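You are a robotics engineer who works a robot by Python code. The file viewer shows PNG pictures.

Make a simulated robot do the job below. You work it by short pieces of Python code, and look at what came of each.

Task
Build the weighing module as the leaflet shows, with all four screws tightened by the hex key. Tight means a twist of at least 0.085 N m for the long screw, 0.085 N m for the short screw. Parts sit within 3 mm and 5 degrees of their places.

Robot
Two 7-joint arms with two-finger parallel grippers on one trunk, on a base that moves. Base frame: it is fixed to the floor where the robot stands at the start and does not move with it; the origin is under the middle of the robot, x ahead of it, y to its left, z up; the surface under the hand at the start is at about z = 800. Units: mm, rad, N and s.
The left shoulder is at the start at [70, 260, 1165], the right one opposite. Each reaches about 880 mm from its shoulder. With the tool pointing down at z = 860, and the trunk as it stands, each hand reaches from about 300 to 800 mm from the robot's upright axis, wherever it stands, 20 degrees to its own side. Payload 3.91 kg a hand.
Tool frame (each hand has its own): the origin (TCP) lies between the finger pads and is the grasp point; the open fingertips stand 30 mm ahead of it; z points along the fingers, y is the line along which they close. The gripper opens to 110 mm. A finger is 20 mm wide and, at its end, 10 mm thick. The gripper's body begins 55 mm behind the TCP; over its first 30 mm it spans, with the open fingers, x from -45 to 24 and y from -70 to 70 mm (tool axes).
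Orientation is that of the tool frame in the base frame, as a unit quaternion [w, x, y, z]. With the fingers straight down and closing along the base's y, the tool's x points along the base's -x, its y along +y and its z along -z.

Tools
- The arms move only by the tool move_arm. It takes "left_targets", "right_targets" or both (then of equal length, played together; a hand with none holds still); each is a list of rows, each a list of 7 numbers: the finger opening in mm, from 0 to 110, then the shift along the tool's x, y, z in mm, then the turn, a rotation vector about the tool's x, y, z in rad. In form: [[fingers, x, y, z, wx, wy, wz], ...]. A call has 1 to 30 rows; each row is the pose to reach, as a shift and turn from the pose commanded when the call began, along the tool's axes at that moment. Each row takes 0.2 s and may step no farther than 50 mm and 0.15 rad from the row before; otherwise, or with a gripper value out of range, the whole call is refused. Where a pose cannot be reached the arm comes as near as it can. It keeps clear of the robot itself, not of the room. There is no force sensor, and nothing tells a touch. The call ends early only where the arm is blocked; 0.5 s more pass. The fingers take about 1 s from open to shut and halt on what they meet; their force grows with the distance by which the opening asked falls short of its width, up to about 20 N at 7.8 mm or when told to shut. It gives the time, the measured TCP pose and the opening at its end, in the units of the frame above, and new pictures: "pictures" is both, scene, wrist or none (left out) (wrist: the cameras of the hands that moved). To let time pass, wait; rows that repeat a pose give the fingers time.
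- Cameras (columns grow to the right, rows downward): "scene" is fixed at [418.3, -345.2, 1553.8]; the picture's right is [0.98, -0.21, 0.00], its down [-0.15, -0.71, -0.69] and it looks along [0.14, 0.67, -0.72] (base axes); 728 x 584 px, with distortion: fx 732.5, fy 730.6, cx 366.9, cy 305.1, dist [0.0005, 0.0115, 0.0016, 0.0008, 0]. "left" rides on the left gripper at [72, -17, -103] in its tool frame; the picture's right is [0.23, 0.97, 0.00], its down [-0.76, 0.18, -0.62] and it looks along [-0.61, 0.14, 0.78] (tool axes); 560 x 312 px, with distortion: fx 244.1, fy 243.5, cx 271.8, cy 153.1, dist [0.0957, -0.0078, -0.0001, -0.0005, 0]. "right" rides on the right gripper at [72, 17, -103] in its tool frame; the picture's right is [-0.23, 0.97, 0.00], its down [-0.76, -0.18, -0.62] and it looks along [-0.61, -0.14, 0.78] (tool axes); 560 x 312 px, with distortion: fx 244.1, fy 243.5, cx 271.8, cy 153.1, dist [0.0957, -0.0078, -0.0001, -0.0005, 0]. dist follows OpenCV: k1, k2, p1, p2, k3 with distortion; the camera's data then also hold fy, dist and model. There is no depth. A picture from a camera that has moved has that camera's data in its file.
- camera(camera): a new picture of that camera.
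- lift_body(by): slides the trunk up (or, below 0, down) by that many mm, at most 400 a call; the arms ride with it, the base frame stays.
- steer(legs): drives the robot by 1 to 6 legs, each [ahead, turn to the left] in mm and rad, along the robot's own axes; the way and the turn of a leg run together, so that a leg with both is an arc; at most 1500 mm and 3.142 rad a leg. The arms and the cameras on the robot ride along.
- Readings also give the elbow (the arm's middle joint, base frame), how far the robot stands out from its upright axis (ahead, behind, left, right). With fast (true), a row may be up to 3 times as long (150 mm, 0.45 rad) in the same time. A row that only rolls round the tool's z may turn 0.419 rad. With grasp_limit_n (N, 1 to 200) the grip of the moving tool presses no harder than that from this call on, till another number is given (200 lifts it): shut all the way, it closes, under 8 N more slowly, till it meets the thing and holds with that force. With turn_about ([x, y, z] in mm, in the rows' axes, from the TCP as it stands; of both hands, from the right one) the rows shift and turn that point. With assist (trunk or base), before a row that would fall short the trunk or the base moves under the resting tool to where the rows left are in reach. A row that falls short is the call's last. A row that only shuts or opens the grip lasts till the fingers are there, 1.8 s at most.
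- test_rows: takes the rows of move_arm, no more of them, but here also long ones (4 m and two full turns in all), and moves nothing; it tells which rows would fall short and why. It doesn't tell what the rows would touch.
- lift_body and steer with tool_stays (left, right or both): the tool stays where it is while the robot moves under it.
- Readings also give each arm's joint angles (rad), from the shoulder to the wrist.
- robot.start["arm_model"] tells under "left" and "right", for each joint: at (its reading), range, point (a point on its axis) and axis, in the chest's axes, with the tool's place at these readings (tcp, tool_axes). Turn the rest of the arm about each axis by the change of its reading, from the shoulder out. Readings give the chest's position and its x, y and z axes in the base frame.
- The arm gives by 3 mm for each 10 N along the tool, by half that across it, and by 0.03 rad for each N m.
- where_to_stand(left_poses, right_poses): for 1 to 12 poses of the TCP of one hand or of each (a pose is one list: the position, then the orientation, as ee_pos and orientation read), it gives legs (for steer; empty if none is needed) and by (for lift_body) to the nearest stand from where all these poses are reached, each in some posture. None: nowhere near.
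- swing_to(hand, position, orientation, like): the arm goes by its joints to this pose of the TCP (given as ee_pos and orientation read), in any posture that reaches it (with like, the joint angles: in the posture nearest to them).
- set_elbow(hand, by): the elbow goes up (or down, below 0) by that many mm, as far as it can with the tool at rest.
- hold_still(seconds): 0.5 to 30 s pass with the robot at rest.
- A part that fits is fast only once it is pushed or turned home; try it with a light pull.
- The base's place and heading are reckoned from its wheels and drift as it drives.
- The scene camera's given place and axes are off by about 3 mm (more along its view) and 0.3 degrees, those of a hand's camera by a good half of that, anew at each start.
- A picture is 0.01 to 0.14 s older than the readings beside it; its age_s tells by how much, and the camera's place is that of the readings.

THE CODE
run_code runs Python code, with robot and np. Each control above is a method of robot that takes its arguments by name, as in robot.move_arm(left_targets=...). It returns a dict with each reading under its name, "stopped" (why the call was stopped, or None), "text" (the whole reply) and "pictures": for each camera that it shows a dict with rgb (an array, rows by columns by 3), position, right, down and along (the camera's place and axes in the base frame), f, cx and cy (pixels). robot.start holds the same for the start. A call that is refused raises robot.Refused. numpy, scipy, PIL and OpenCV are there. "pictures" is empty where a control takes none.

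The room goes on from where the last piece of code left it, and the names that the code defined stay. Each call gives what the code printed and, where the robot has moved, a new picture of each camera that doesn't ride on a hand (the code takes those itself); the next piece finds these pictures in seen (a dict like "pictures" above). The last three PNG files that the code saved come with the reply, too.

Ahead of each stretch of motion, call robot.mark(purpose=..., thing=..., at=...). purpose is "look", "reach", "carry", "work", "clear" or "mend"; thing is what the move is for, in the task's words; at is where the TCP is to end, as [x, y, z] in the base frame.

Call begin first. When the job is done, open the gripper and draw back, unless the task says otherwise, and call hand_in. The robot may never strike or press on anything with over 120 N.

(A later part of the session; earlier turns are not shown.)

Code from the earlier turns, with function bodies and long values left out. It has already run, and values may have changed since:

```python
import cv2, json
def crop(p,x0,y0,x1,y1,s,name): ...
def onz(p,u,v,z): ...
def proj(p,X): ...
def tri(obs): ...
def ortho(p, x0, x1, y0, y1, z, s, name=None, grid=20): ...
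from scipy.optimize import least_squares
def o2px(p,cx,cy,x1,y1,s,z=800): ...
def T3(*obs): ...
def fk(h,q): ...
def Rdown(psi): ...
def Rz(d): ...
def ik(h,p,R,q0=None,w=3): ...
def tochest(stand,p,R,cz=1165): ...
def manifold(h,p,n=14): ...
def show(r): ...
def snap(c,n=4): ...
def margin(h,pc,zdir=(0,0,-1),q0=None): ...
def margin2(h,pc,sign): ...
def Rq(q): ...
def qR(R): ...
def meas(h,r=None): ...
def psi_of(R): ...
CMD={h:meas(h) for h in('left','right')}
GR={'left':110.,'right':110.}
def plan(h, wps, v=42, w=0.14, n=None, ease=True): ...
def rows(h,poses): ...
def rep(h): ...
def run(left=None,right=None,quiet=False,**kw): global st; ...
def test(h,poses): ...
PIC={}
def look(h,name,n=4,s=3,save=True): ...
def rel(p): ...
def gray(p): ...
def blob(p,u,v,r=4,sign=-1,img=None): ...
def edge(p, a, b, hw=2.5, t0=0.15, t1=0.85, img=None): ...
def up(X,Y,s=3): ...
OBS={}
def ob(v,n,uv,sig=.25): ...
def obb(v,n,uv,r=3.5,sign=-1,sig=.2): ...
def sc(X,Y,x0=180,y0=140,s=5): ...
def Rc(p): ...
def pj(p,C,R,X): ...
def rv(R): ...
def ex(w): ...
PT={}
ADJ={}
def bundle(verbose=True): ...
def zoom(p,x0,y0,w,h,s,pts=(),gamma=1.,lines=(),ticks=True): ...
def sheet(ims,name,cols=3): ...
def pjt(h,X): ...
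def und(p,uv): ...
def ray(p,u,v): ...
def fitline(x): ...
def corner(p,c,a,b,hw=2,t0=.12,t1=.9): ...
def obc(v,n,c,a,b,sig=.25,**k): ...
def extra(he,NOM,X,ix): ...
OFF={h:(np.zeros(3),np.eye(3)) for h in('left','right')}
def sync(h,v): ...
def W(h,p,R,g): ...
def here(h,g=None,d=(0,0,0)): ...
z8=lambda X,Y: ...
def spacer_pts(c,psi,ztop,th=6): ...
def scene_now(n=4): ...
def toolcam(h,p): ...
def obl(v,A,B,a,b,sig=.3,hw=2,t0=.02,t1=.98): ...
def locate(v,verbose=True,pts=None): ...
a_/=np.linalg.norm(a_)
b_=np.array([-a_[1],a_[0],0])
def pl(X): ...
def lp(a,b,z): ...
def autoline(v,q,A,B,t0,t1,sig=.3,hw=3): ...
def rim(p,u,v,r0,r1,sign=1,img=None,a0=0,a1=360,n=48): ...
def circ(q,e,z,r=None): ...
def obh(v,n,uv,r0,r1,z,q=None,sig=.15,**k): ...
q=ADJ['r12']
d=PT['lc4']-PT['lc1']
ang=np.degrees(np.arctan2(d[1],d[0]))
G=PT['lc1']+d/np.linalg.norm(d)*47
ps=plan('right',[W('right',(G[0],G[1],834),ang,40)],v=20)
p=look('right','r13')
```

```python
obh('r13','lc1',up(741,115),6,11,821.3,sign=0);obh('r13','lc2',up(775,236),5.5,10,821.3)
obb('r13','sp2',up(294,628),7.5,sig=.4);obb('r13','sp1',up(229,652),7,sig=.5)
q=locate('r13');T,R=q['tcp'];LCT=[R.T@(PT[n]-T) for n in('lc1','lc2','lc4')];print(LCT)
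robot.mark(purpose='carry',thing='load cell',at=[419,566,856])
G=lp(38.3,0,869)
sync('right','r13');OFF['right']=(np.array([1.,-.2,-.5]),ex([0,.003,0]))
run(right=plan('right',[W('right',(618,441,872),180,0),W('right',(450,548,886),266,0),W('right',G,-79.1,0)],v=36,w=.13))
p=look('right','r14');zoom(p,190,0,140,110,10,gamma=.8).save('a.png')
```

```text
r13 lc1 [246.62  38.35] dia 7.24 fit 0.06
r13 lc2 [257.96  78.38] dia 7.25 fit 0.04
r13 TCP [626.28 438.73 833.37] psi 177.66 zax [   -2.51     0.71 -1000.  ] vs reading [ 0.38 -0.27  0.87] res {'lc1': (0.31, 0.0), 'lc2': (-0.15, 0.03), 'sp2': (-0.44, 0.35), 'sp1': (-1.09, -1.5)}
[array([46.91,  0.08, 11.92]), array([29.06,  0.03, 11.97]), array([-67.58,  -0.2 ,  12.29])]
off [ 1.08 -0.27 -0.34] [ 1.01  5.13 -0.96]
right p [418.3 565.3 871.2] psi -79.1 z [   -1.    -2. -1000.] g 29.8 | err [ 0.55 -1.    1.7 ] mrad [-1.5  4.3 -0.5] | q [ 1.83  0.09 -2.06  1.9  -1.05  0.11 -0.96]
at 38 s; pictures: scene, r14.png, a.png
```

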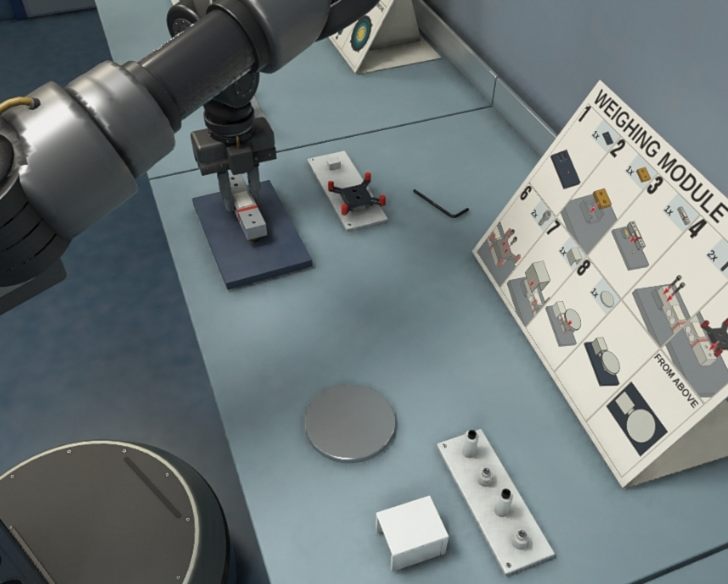

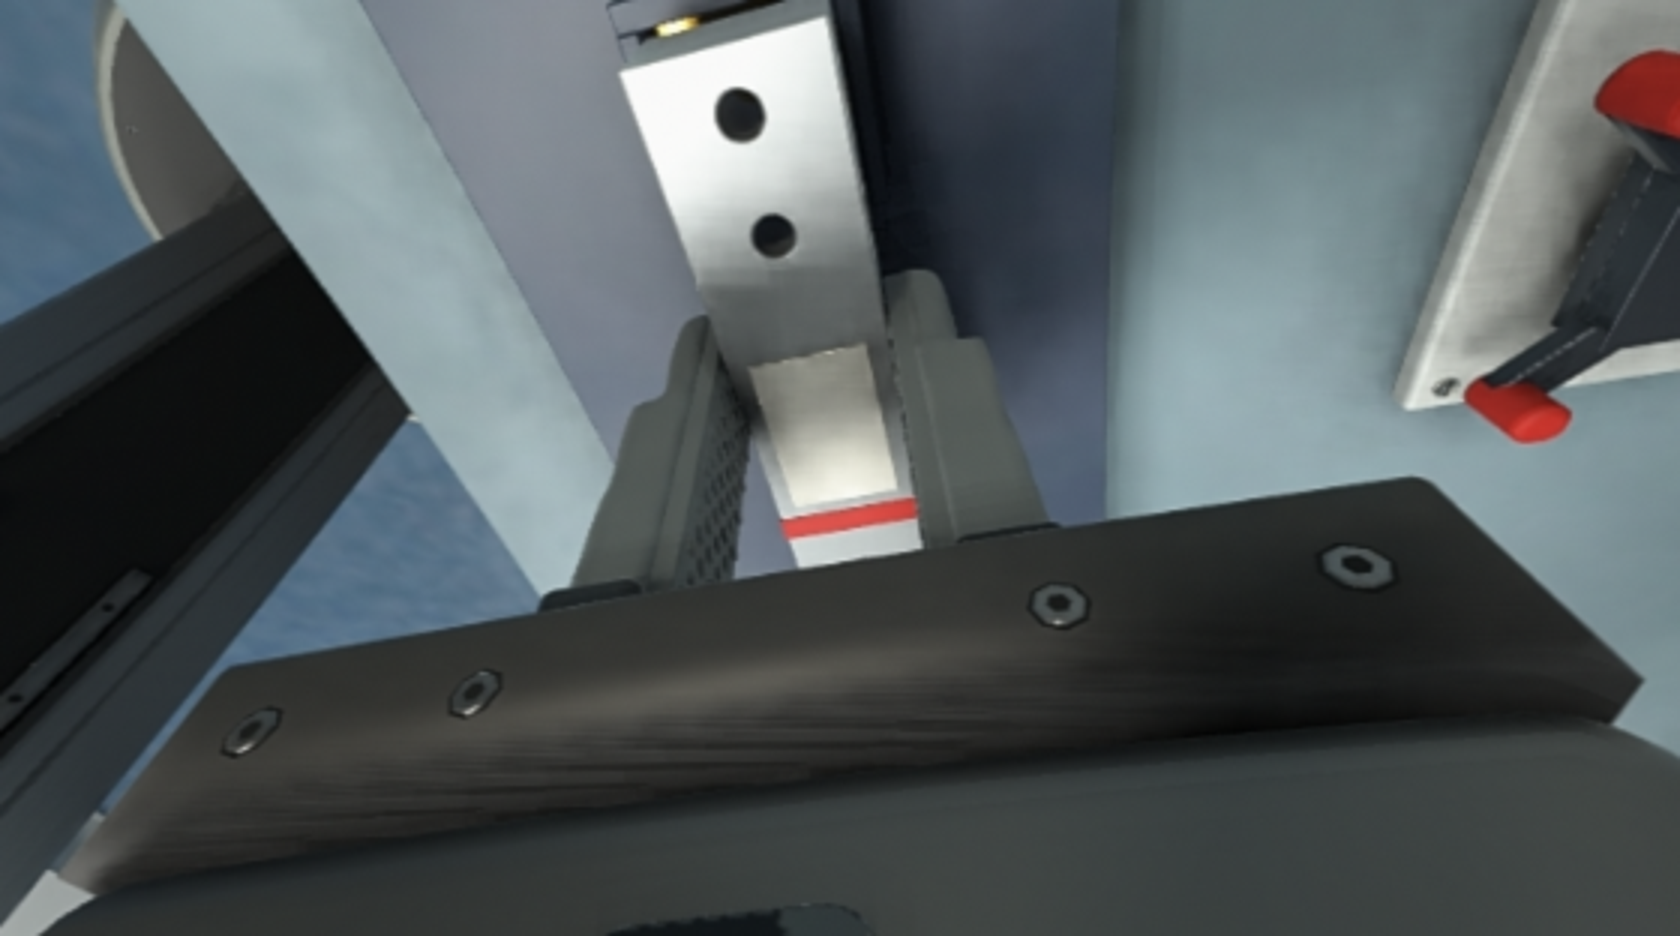

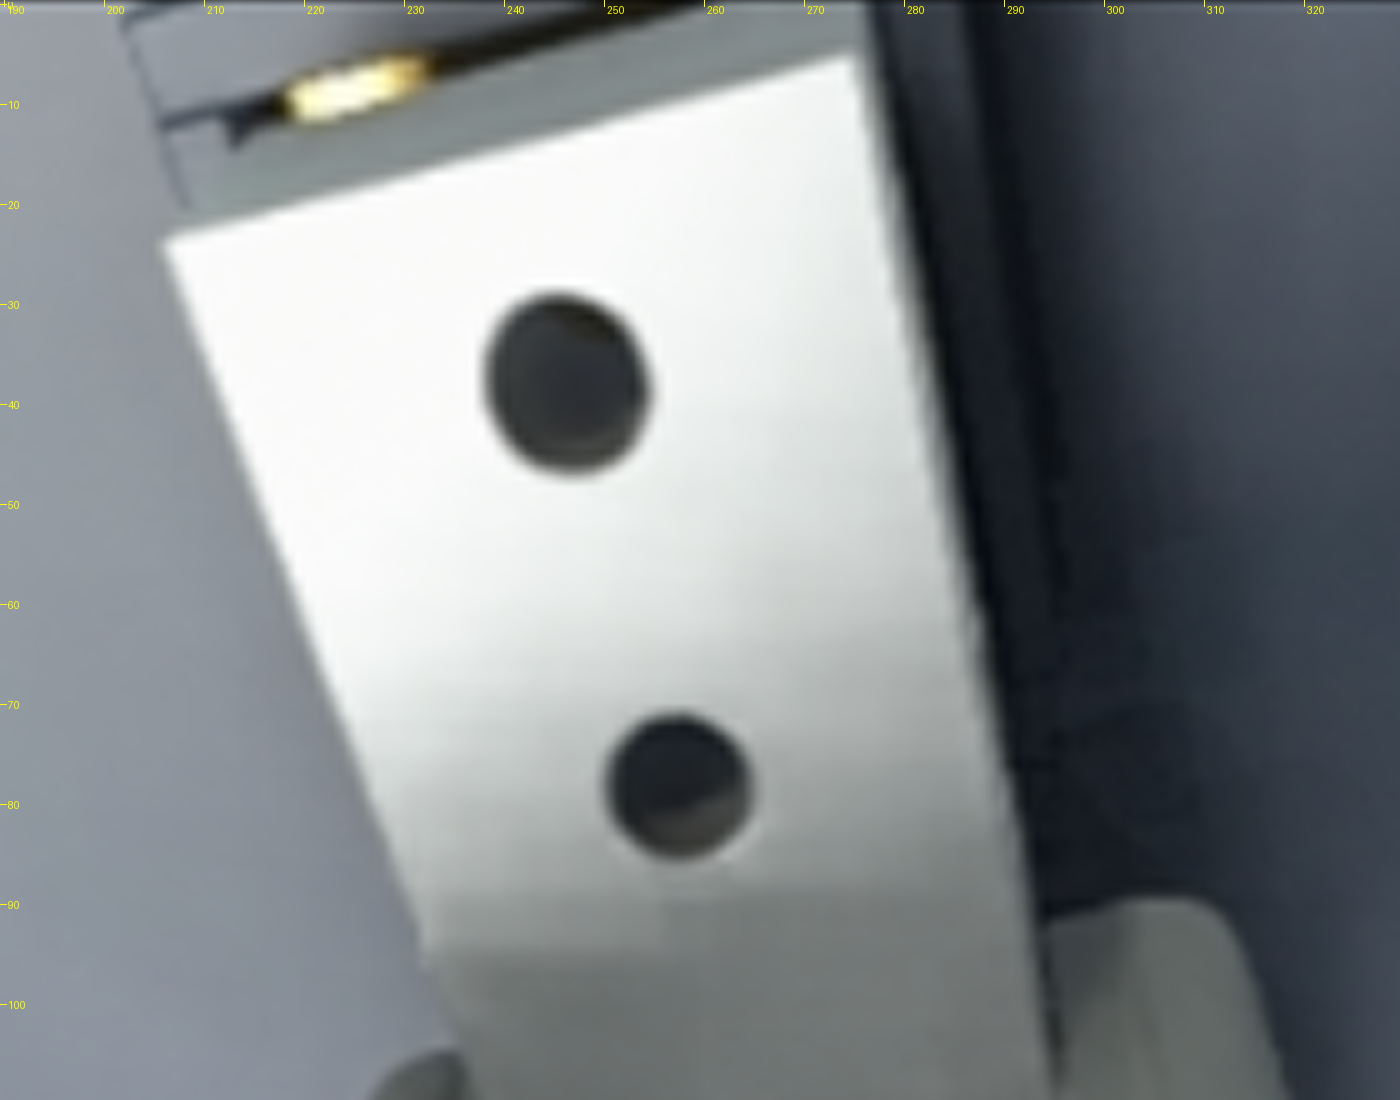

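```python
obl('r14','plA','plD',up(362,5),up(480,230));obl('r14','plA','plD',up(480,230),up(605,455));obl('r14','plB','plC',up(1118,10),up(1110,260));obl('r14','plB','plC',up(1110,260),up(1105,510))
ob('r14','pwA',(202,2.6),.4)
q=locate('r14');T,R=q['tcp']
tq=toolcam('right',p)
LCT=[circ(tq,rim(p,*u,5.5,11),11.95)[0] for u in((246.2,38),(257.5,78.2))];print(LCT)
print([pl(T+R@x) for x in LCT],pl(onz(q,205.7,12.2,830.8)))
```

```text
r14 TCP [419.27 566.7  870.71] psi -79.24 zax [   -1.07    -2.58 -1000.  ] vs reading [ 0.97  1.4  -0.49] res {'pwA': (0.33, -0.21), 'L0': (-0.03, 0.07), 'L1': (-0.01, -0.15), 'L2': (0.76, -0.25), 'L3': (-0.17, -0.33)}
[array([47.02, -0.21, 11.95]), array([29.12, -0.15, 11.95])]
[array([ -9.19,   0.52, 858.65]), array([  8.71,   0.54, 858.69])] [-18.56 -19.83 830.8 ]
at 38 s; pictures: none, as the robot has not moved
```

```python
d=a_*.45-b_*.5
c=here('right',d=d+[0,0,-5]);c2=here('right',d=d+[0,0,-14.0])
run(right=plan('right',[c,c2],v=5))
p=look('right','r15');zoom(p,190,0,140,110,10,gamma=.8).save('a.png')
def lines_auto(v,specs):
    q=locate(v,False)
    for A,B,t0,t1 in specs: autoline(v,q,A,B,t0,t1)
    return locate(v)
```

```text
right p [418.2 568.1 861.6] psi -79.3 z [    1.     7. -1000.] g 29.8 | err [0.85 2.34 6.1 ] mrad [ 7.2  2.3 -3.3] | q [ 1.82  0.08 -2.09  1.89 -1.02  0.08 -0.96]
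at 39 s; pictures: scene, r15.png, a.png
```

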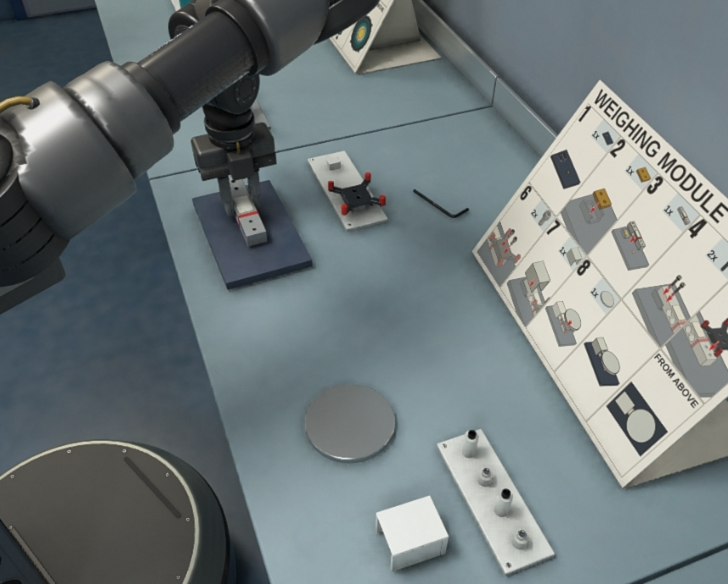

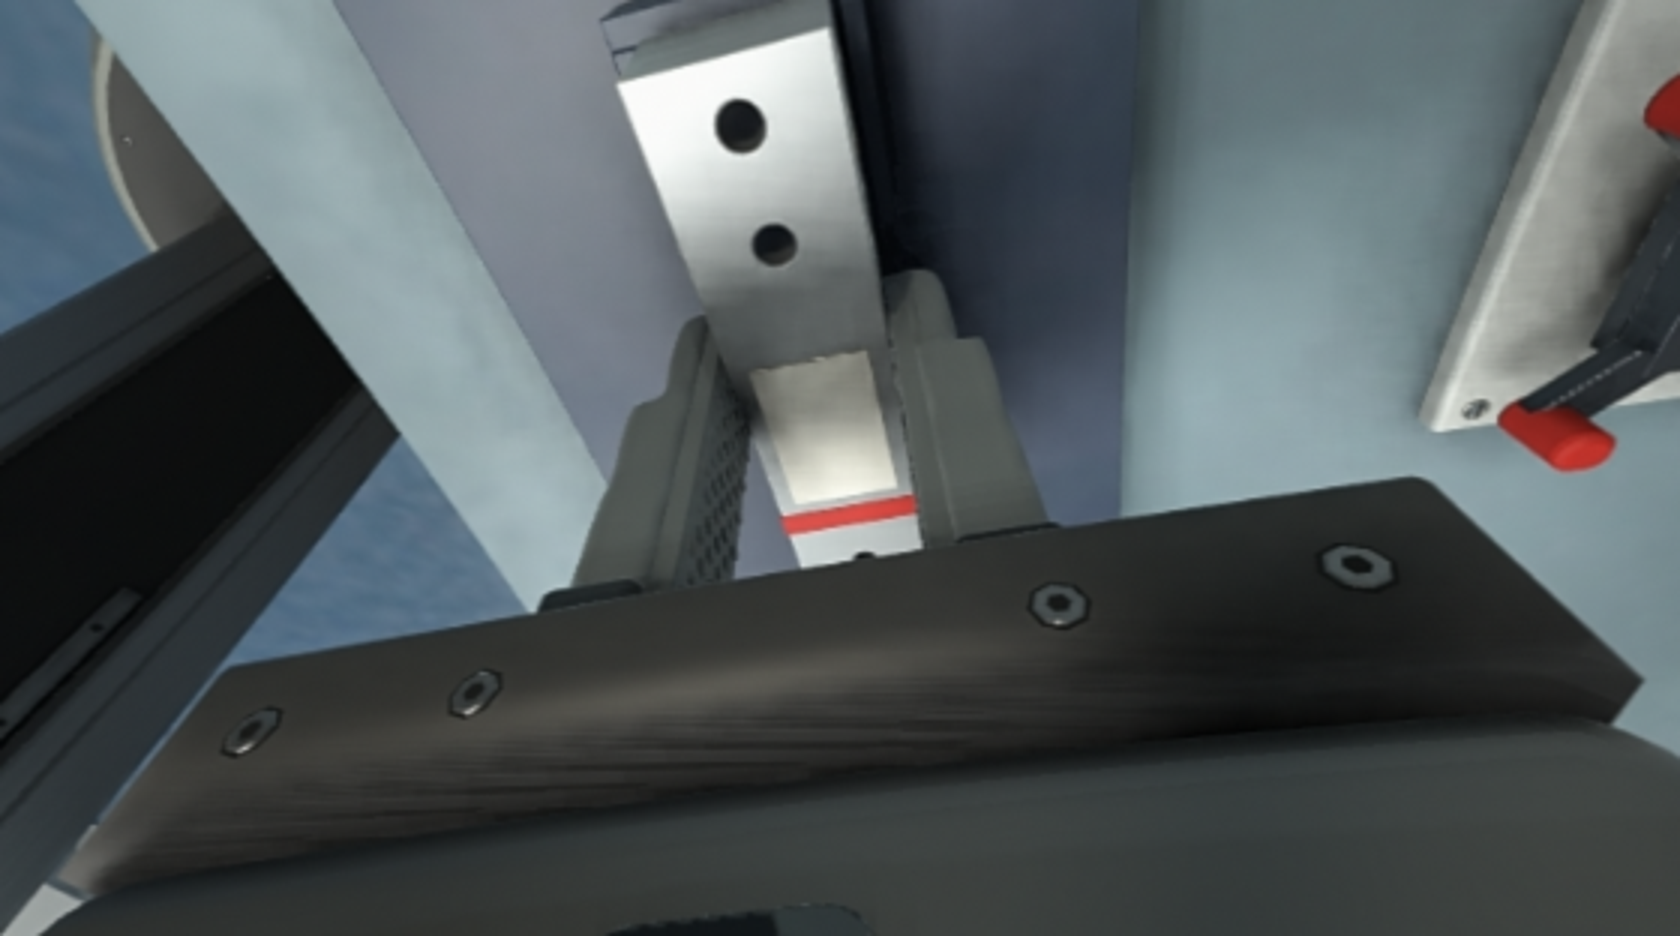

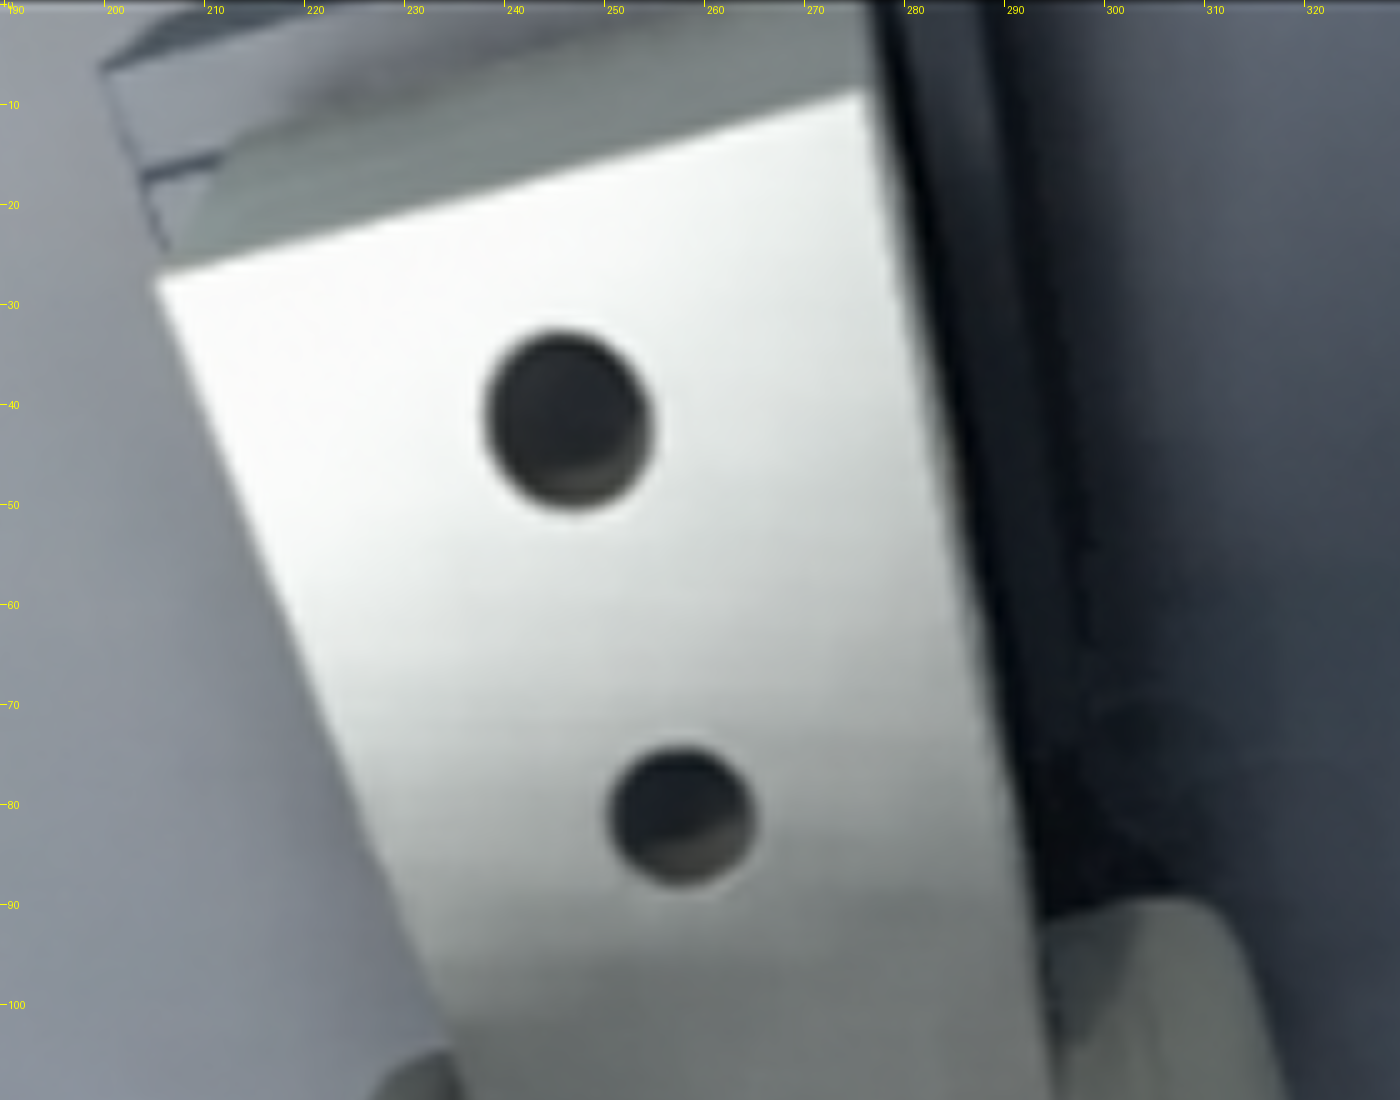

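```python
ob('r15','pwA',(199.5,6.3),.4)
q=lines_auto('r15',[('plA','plD',.12,.6),('plB','plC',.3,.95)]);T,R=q['tcp']
def cellfit(p,holes,edges=[]):
    tq=toolcam('right',p);obs=[(a,rim(p,*u,r0,r1)) for a,u,r0,r1 in holes]
    def f(x):
        Rm=ex([0,x[2],0]);o=np.array([x[0],x[3],x[1]]);res=[]
        def onp(u):
            d=ray(tq,*u);n=Rm[:,2];X=tq['position']+d*((o-tq['position'])@n)/(d@n);return Rm.T@(X-o)
        for a,e in obs: res+=[np.hypot(*(onp(u)-[a,0,0])[:2])-3.62 for u in e]
        for a,u in edges: res+=[3*(onp(u)[0]-a)]
        return np.array(res)
    o=least_squares(f,[0,12,0,0],loss='cauchy',f_scale=.15);print(o.x,np.round(o.x[2]*1e3),np.median(np.abs(o.fun)));return o.x
p14=PIC['r14'];tq=toolcam('right',p14)
def band(p):
    g=p['f32'][...,0]-p['f32'][...,1];e=edge(p,(272,171.5),(296,168),3,0,1,img=g);return e
e0=band(p14);ab=np.mean([onz(tq,*u,11.95)[0] for u in e0]);print(ab)
x=cellfit(p,[(47,(246.5,41.6),5.5,11),(29.1,(257.7,81.2),5.5,11)],[(ab,u) for u in band(p)[::3]])
Rm=ex([0,x[2],0]);o=np.array([x[0],x[3],x[1]])
for a,z in((56,22),(56,0),(47,22),(0,22),(-59,22)): print(a,z,pl(T+R@(o+Rm@[a,0,z])))
```

```text
r15 TCP [418.3  566.64 861.27] psi -79.34 zax [   0.77    6.02 -999.98] vs reading [ 0.1  -1.46 -0.33] res {'pwA': (0.61, -0.02), 'L0': (0.04, -0.13), 'L1': (-0.25, -0.18), 'L2': (0.16, -0.19), 'L3': (0.04, -0.88)}
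-31.383468993342927
[-0.97 12.43  0.05 -0.3 ] 47.0 0.05234931254750652
56 22 [-18.49  -0.34 829.81]
56 0 [-17.34  -0.38 851.78]
47 22 [ -9.51  -0.37 829.34]
0 22 [ 37.43  -0.57 826.87]
-59 22 [ 96.35  -0.83 823.78]
at 39 s; pictures: none, as the robot has not moved
```

```python
robot.mark(purpose='mend',thing='load cell',at=[419,565,857])
CT=(o.copy(),Rm.copy())  # cell frame in tool: origin on top face 47 from lc1
def cellpose(a,b,ztop,pitch=0):
    Rcell=Rdown(-79.1)@ex([0,pitch,0]);Rt=Rcell@CT[1].T;return lp(38+a,b,ztop)-Rt@CT[0],Rt
OFF['right']=(np.array([1.,1.2,0.]),ex([.004,.003,0]))
p1,R1=cellpose(1.6,0,851,.025);p2,R2=cellpose(1.6,0,849.5);p3,R3=cellpose(1.2,0,845.6)
print(p1,p2,p3,CMD['right'][0])
run(right=plan('right',[W('right',p1,R1,0),W('right',p2,R2,0),W('right',p3,R3,0)],v=3,w=.02))
p=look('right','r16');zoom(p,190,0,140,110,10,gamma=.8).save('a.png')
```

```text
[419.06 566.1  863.4 ] [419.   566.4  861.87] [418.92 566.8  857.97] [417.35 565.76 855.5 ]
right p [419.3 565.3 857.5] psi -79.3 z [  13.  -50. -999.] g 29.8 | err [ 1.38 -0.3  -0.47] mrad [ 0.  -1.5 -3.2] | q [ 1.82  0.04 -2.1   1.85 -1.06  0.13 -0.96]
at 40 s; pictures: scene, r16.png, a.png
```

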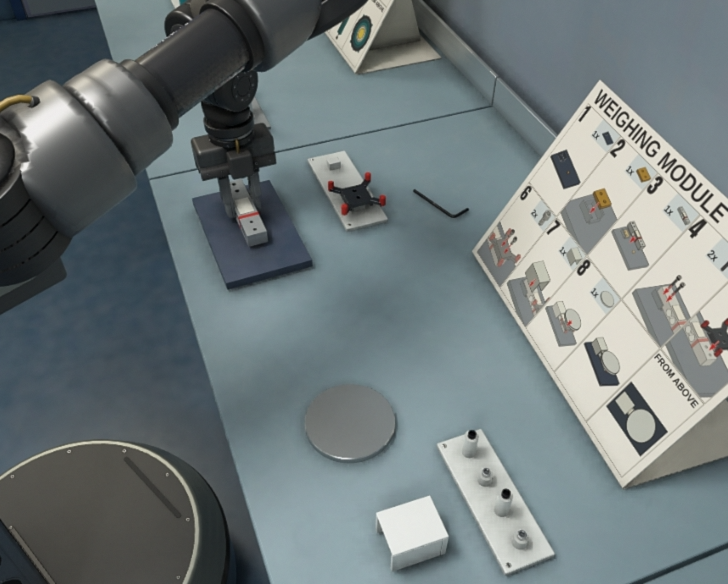

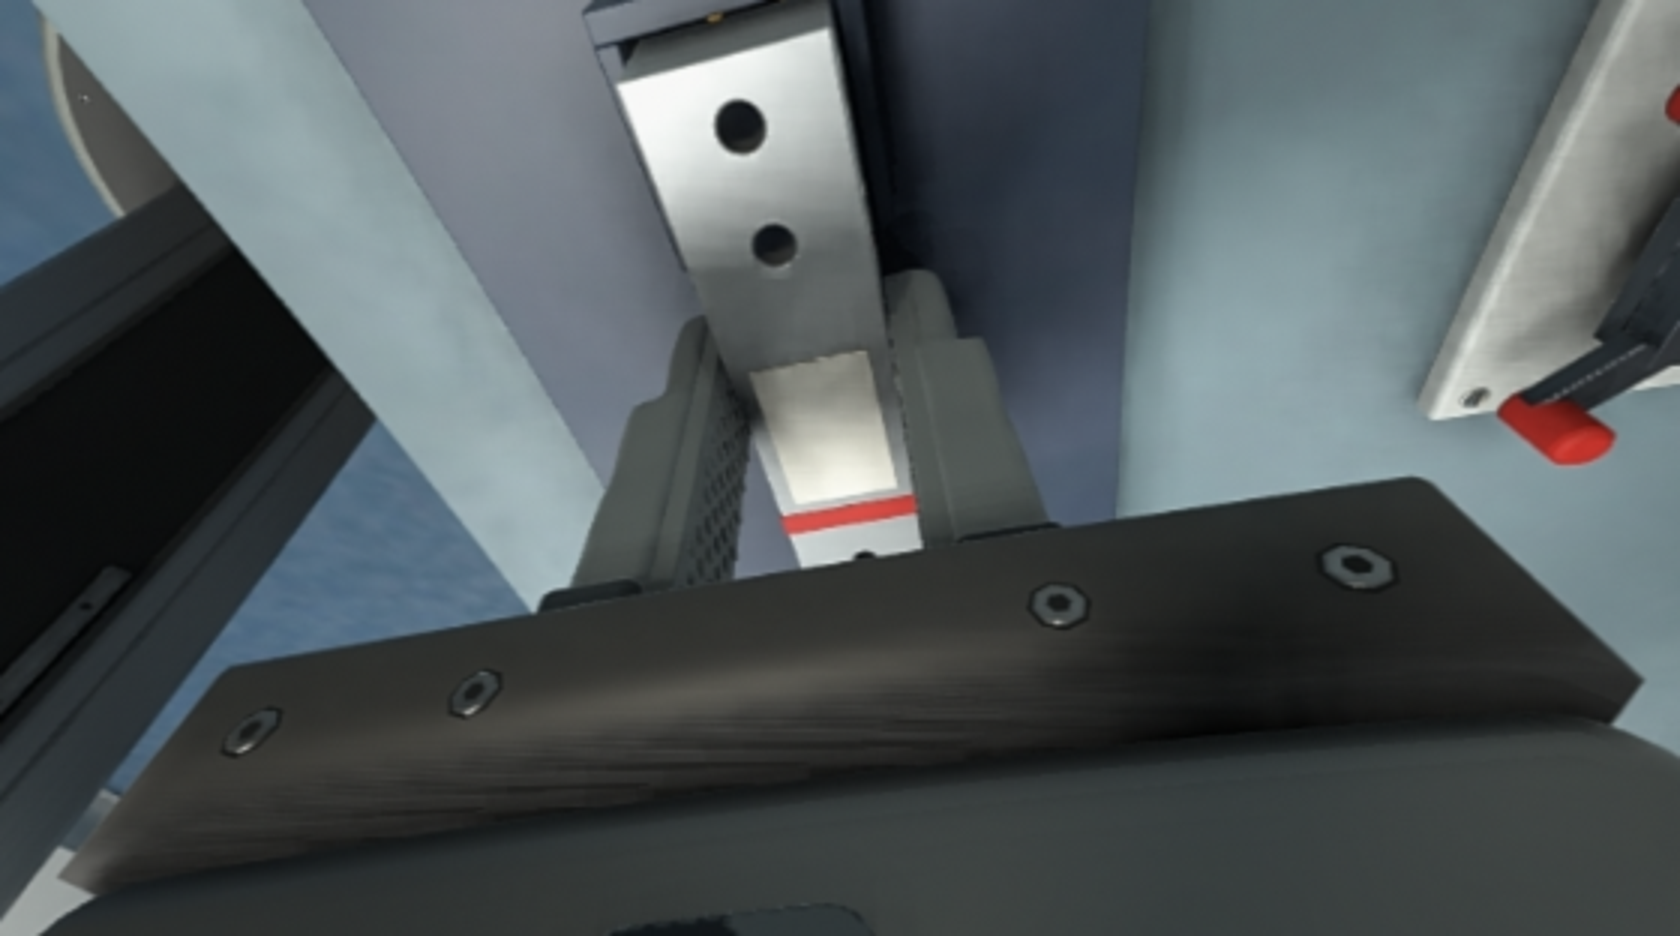

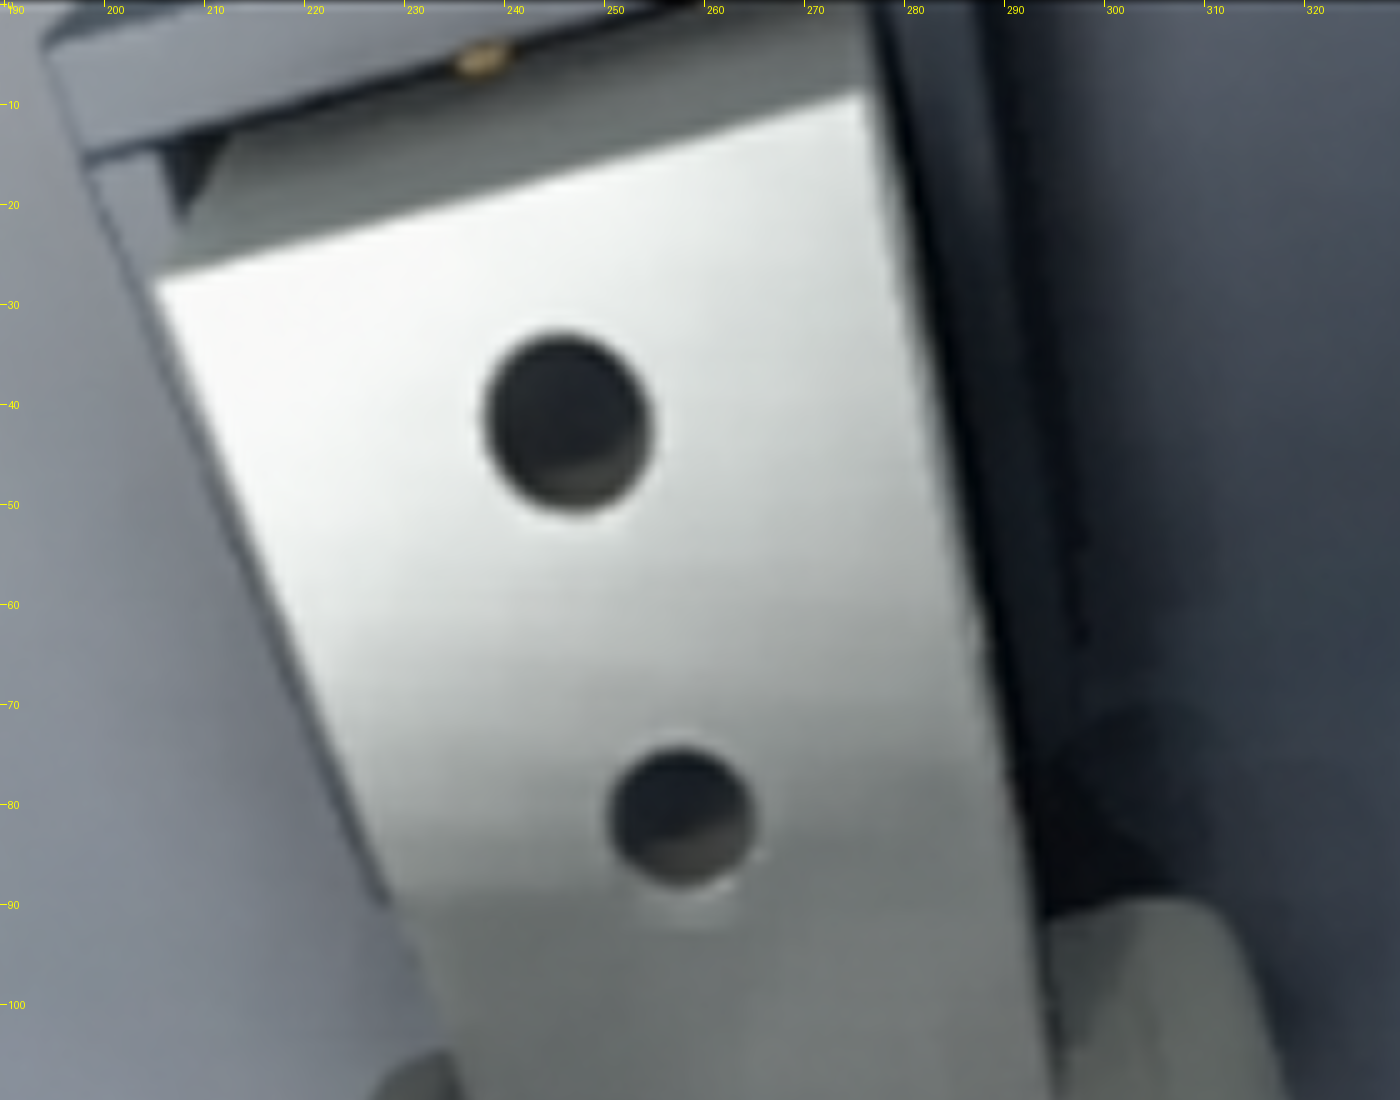

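```python
ob('r16','pwA',(193.5,4.2),.4)
def cellstate(v):
    q=lines_auto(v,[('plA','plD',.12,.6),('plB','plC',.3,.95)]);T,R=q['tcp'];p=PIC[v]
    x=cellfit(p,[(47,(246.5,41.6),5.5,11),(29.1,(257.7,81.2),5.5,11)],[(ab,u) for u in band(p)[::3]])
    Rm=ex([0,x[2],0]);o=np.array([x[0],x[3],x[1]])
    for a,z in((56,22),(47,0),(29,0),(-59,22)): print(a,z,pl(T+R@(o+Rm@[a,0,z])))
    return q
q=cellstate('r16')
```

```text
r16 TCP [418.79 566.31 857.91] psi -79.25 zax [  12.83  -49.22 -998.71] vs reading [-0.51  1.01  0.41] res {'pwA': (0.49, -0.25), 'L0': (-0.06, -0.24), 'L1': (-0.28, -0.21), 'L2': (0.13, -0.19), 'L3': (-0.14, -0.27)}
[-1.02 12.47  0.05 -0.34] 49.0 0.04798131638419445
56 22 [-16.2   -0.   823.39]
47 0 [ -7.25  -0.1  845.41]
29 0 [ 10.75  -0.15 845.45]
-59 22 [ 98.8   -0.29 823.64]
at 40 s; pictures: none, as the robot has not moved
```

```python
robot.mark(purpose='carry',thing='load cell',at=[418.5,568,857.5])
run(right=plan('right',[here('right',d=-a_*1.9+b_*.1+[0,0,-.3])],n=2))
p=look('right','r17',save=False);zoom(p,190,0,140,110,10,gamma=.8).save('a.png')
def track(v0,v1,n,r=6,sig=.4,u=None):
    u0=OBS[v0][n][0];g0=gray(PIC[v0]);g1=gray(PIC[v1])
    u1=(u0 if u is None else np.array(u)).astype(np.float32).reshape(1,1,2).copy()
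    s=lambda g:np.clip(g,0,255).astype(np.uint8)
    o,ok,_=cv2.calcOpticalFlowPyrLK(s(g0),s(g1),u0.astype(np.float32).reshape(1,1,2),u1,winSize=(2*r+1,2*r+1),maxLevel=1,flags=cv2.OPTFLOW_USE_INITIAL_FLOW)
    ob(v1,n,o[0,0],sig);print(n,o[0,0])
track('r16','r17','pwA')
q=cellstate('r17')
```

```text
right p [419.2 567.2 857.8] psi -79.3 z [  15.  -51. -999.] g 29.8 | err [ 1.54 -0.28  0.13] mrad [-1.3 -3.1 -3.2] | q [ 1.82  0.04 -2.1   1.85 -1.06  0.13 -0.96]
pwA [196.15   7.79]
r17 TCP [418.   567.61 857.75] psi -79.34 zax [  13.07  -51.43 -998.59] vs reading [-1.2   0.41 -0.05] res {'pwA': (0.14, -0.16), 'L0': (0.02, -0.12), 'L1': (-0.18, -0.08), 'L2': (-0.18, 0.07), 'L3': (-0.04, -0.26)}
[-1.03 12.47  0.05 -0.34] 48.0 0.05246757097272603
56 22 [-17.53  -0.46 823.06]
47 0 [ -8.64  -0.57 845.1 ]
29 0 [  9.36  -0.64 845.2 ]
-59 22 [ 97.47  -0.92 823.66]
at 41 s; pictures: scene, a.png
```

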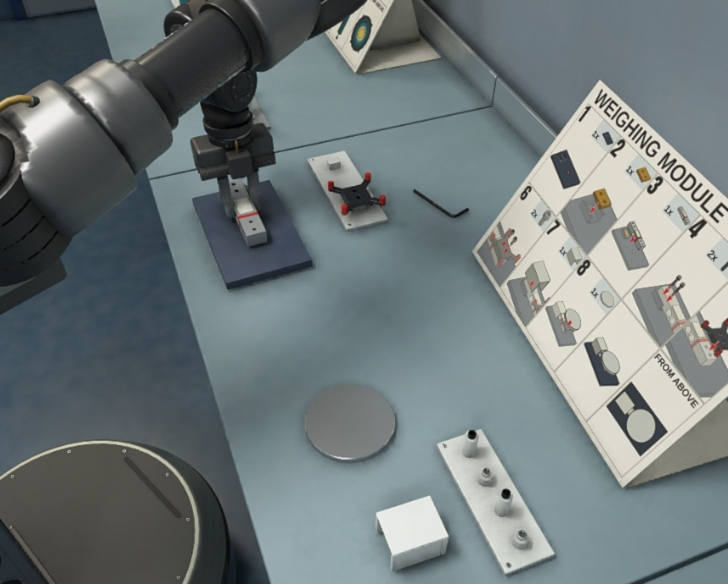

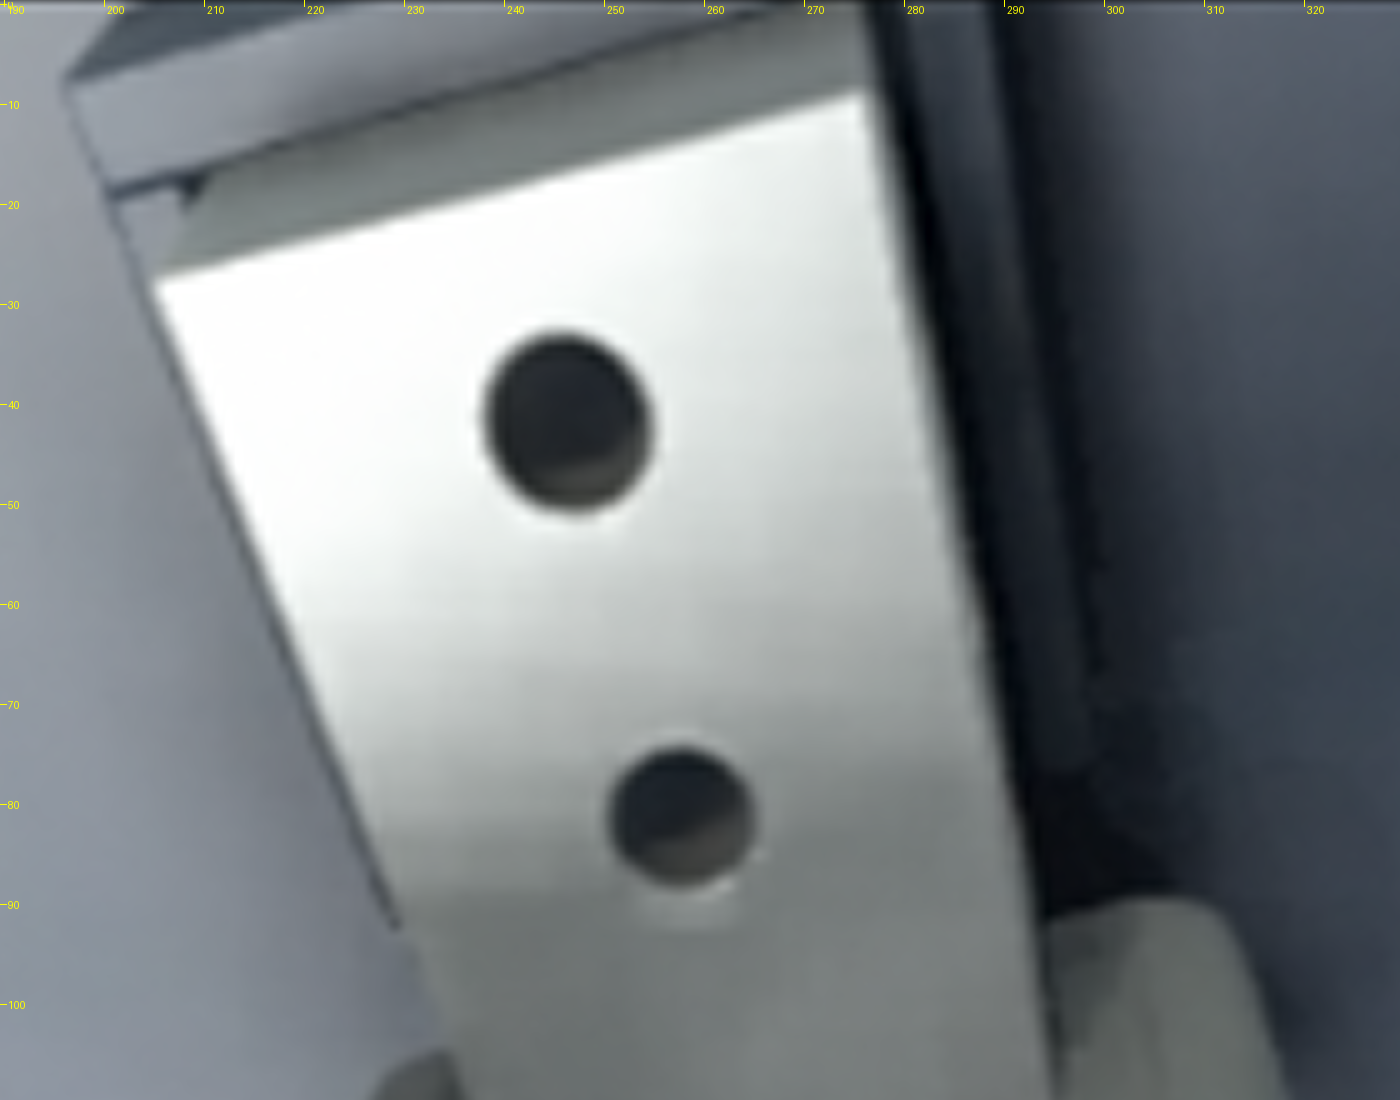

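```python
c=here('right',d=-a_*.35+b_*.75);c=(c[0],Rz(.2)@c[1],0)
run(right=[c])
p=look('right','r18',save=False);zoom(p,190,0,140,110,10,gamma=.8).save('a.png')
track('r17','r18','pwA')
q=cellstate('r18')
```

```text
right p [418.5 566.8 858.1] psi -78.7 z [  11.  -53. -999.] g 29.8 | err [ 0.17 -1.17  0.43] mrad [-3.1  1.3  3.2] | q [ 1.82  0.04 -2.1   1.84 -1.06  0.14 -0.98]
pwA [194.62   7.94]
r18 TCP [418.94 567.95 857.77] psi -78.78 zax [  10.06  -54.58 -998.46] vs reading [ 0.44  1.15 -0.33] res {'pwA': (0.86, -0.38), 'L0': (-0.01, -0.24), 'L1': (-0.25, -0.29), 'L2': (0.05, -0.47), 'L3': (-0.29, 0.15)}
[-1.03 12.48  0.05 -0.35] 47.0 0.0498514293143022
56 22 [-17.58  -0.13 822.92]
47 0 [ -8.76  -0.07 844.99]
29 0 [  9.24   0.03 845.14]
-59 22 [ 97.41   0.49 823.85]
at 41 s; pictures: scene, a.png
```

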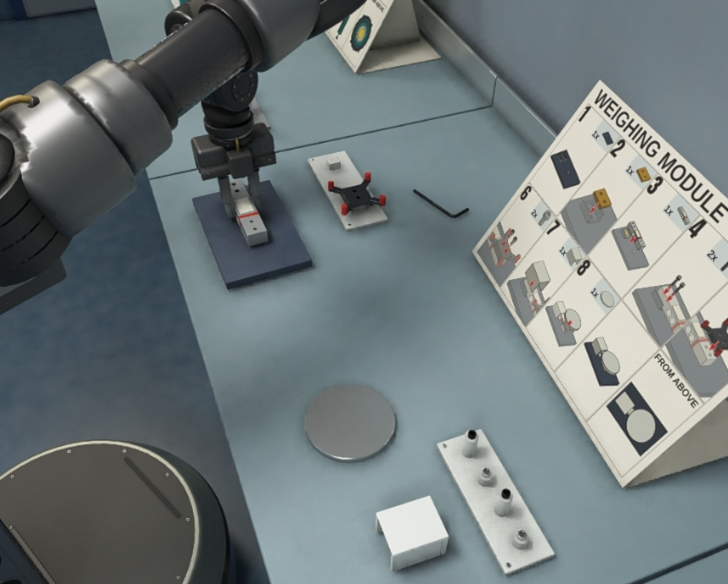

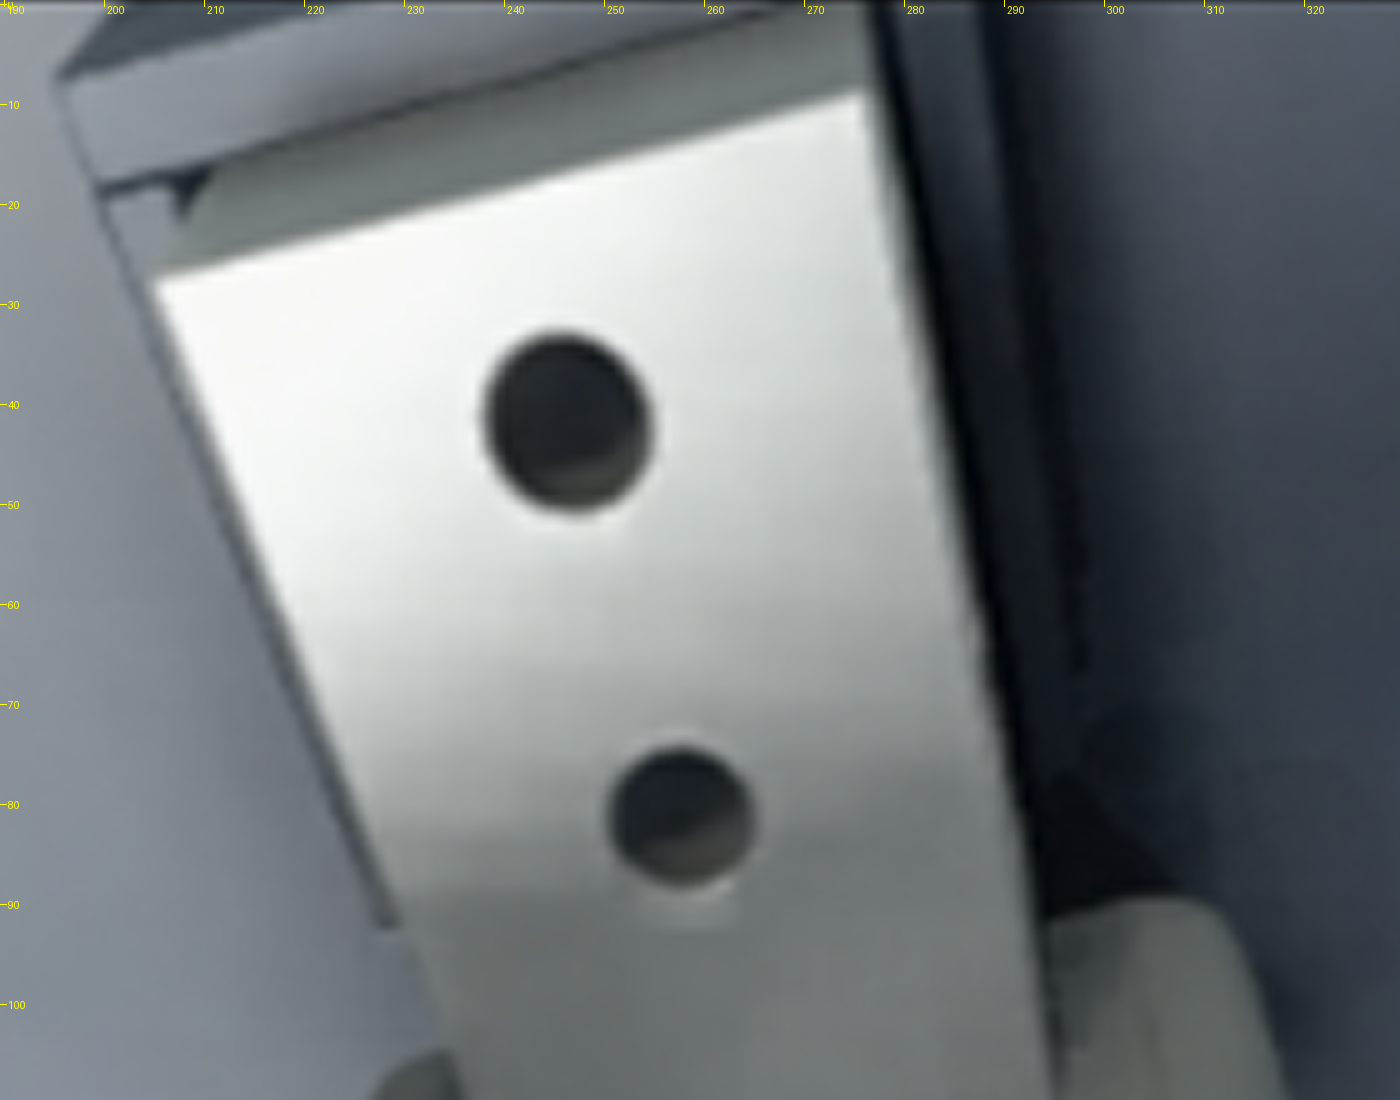

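```python
robot.mark(purpose='clear',thing='load cell',at=[421,562,905])
OFF['right']=(np.array([1.,0,0.]),ex([0,.002,0]))
ps=[here('right',44)]
GR['right']=44
ps+=plan('right',[W('right',(419.5,567,885),-79.1,44),W('right',(421,564,905),-79.1,40)],v=25)
run(right=ps)
p=look('right','r19')
```

```text
right p [421.  565.2 905. ] psi -79.0 z [   -1.    -2. -1000.] g 39.4 | err [1.  1.2 0. ] mrad [-1.5  3.3  2.3] | q [ 1.9   0.11 -2.03  1.93 -1.06  0.17 -0.95]
at 43 s; pictures: scene, r19.png
```

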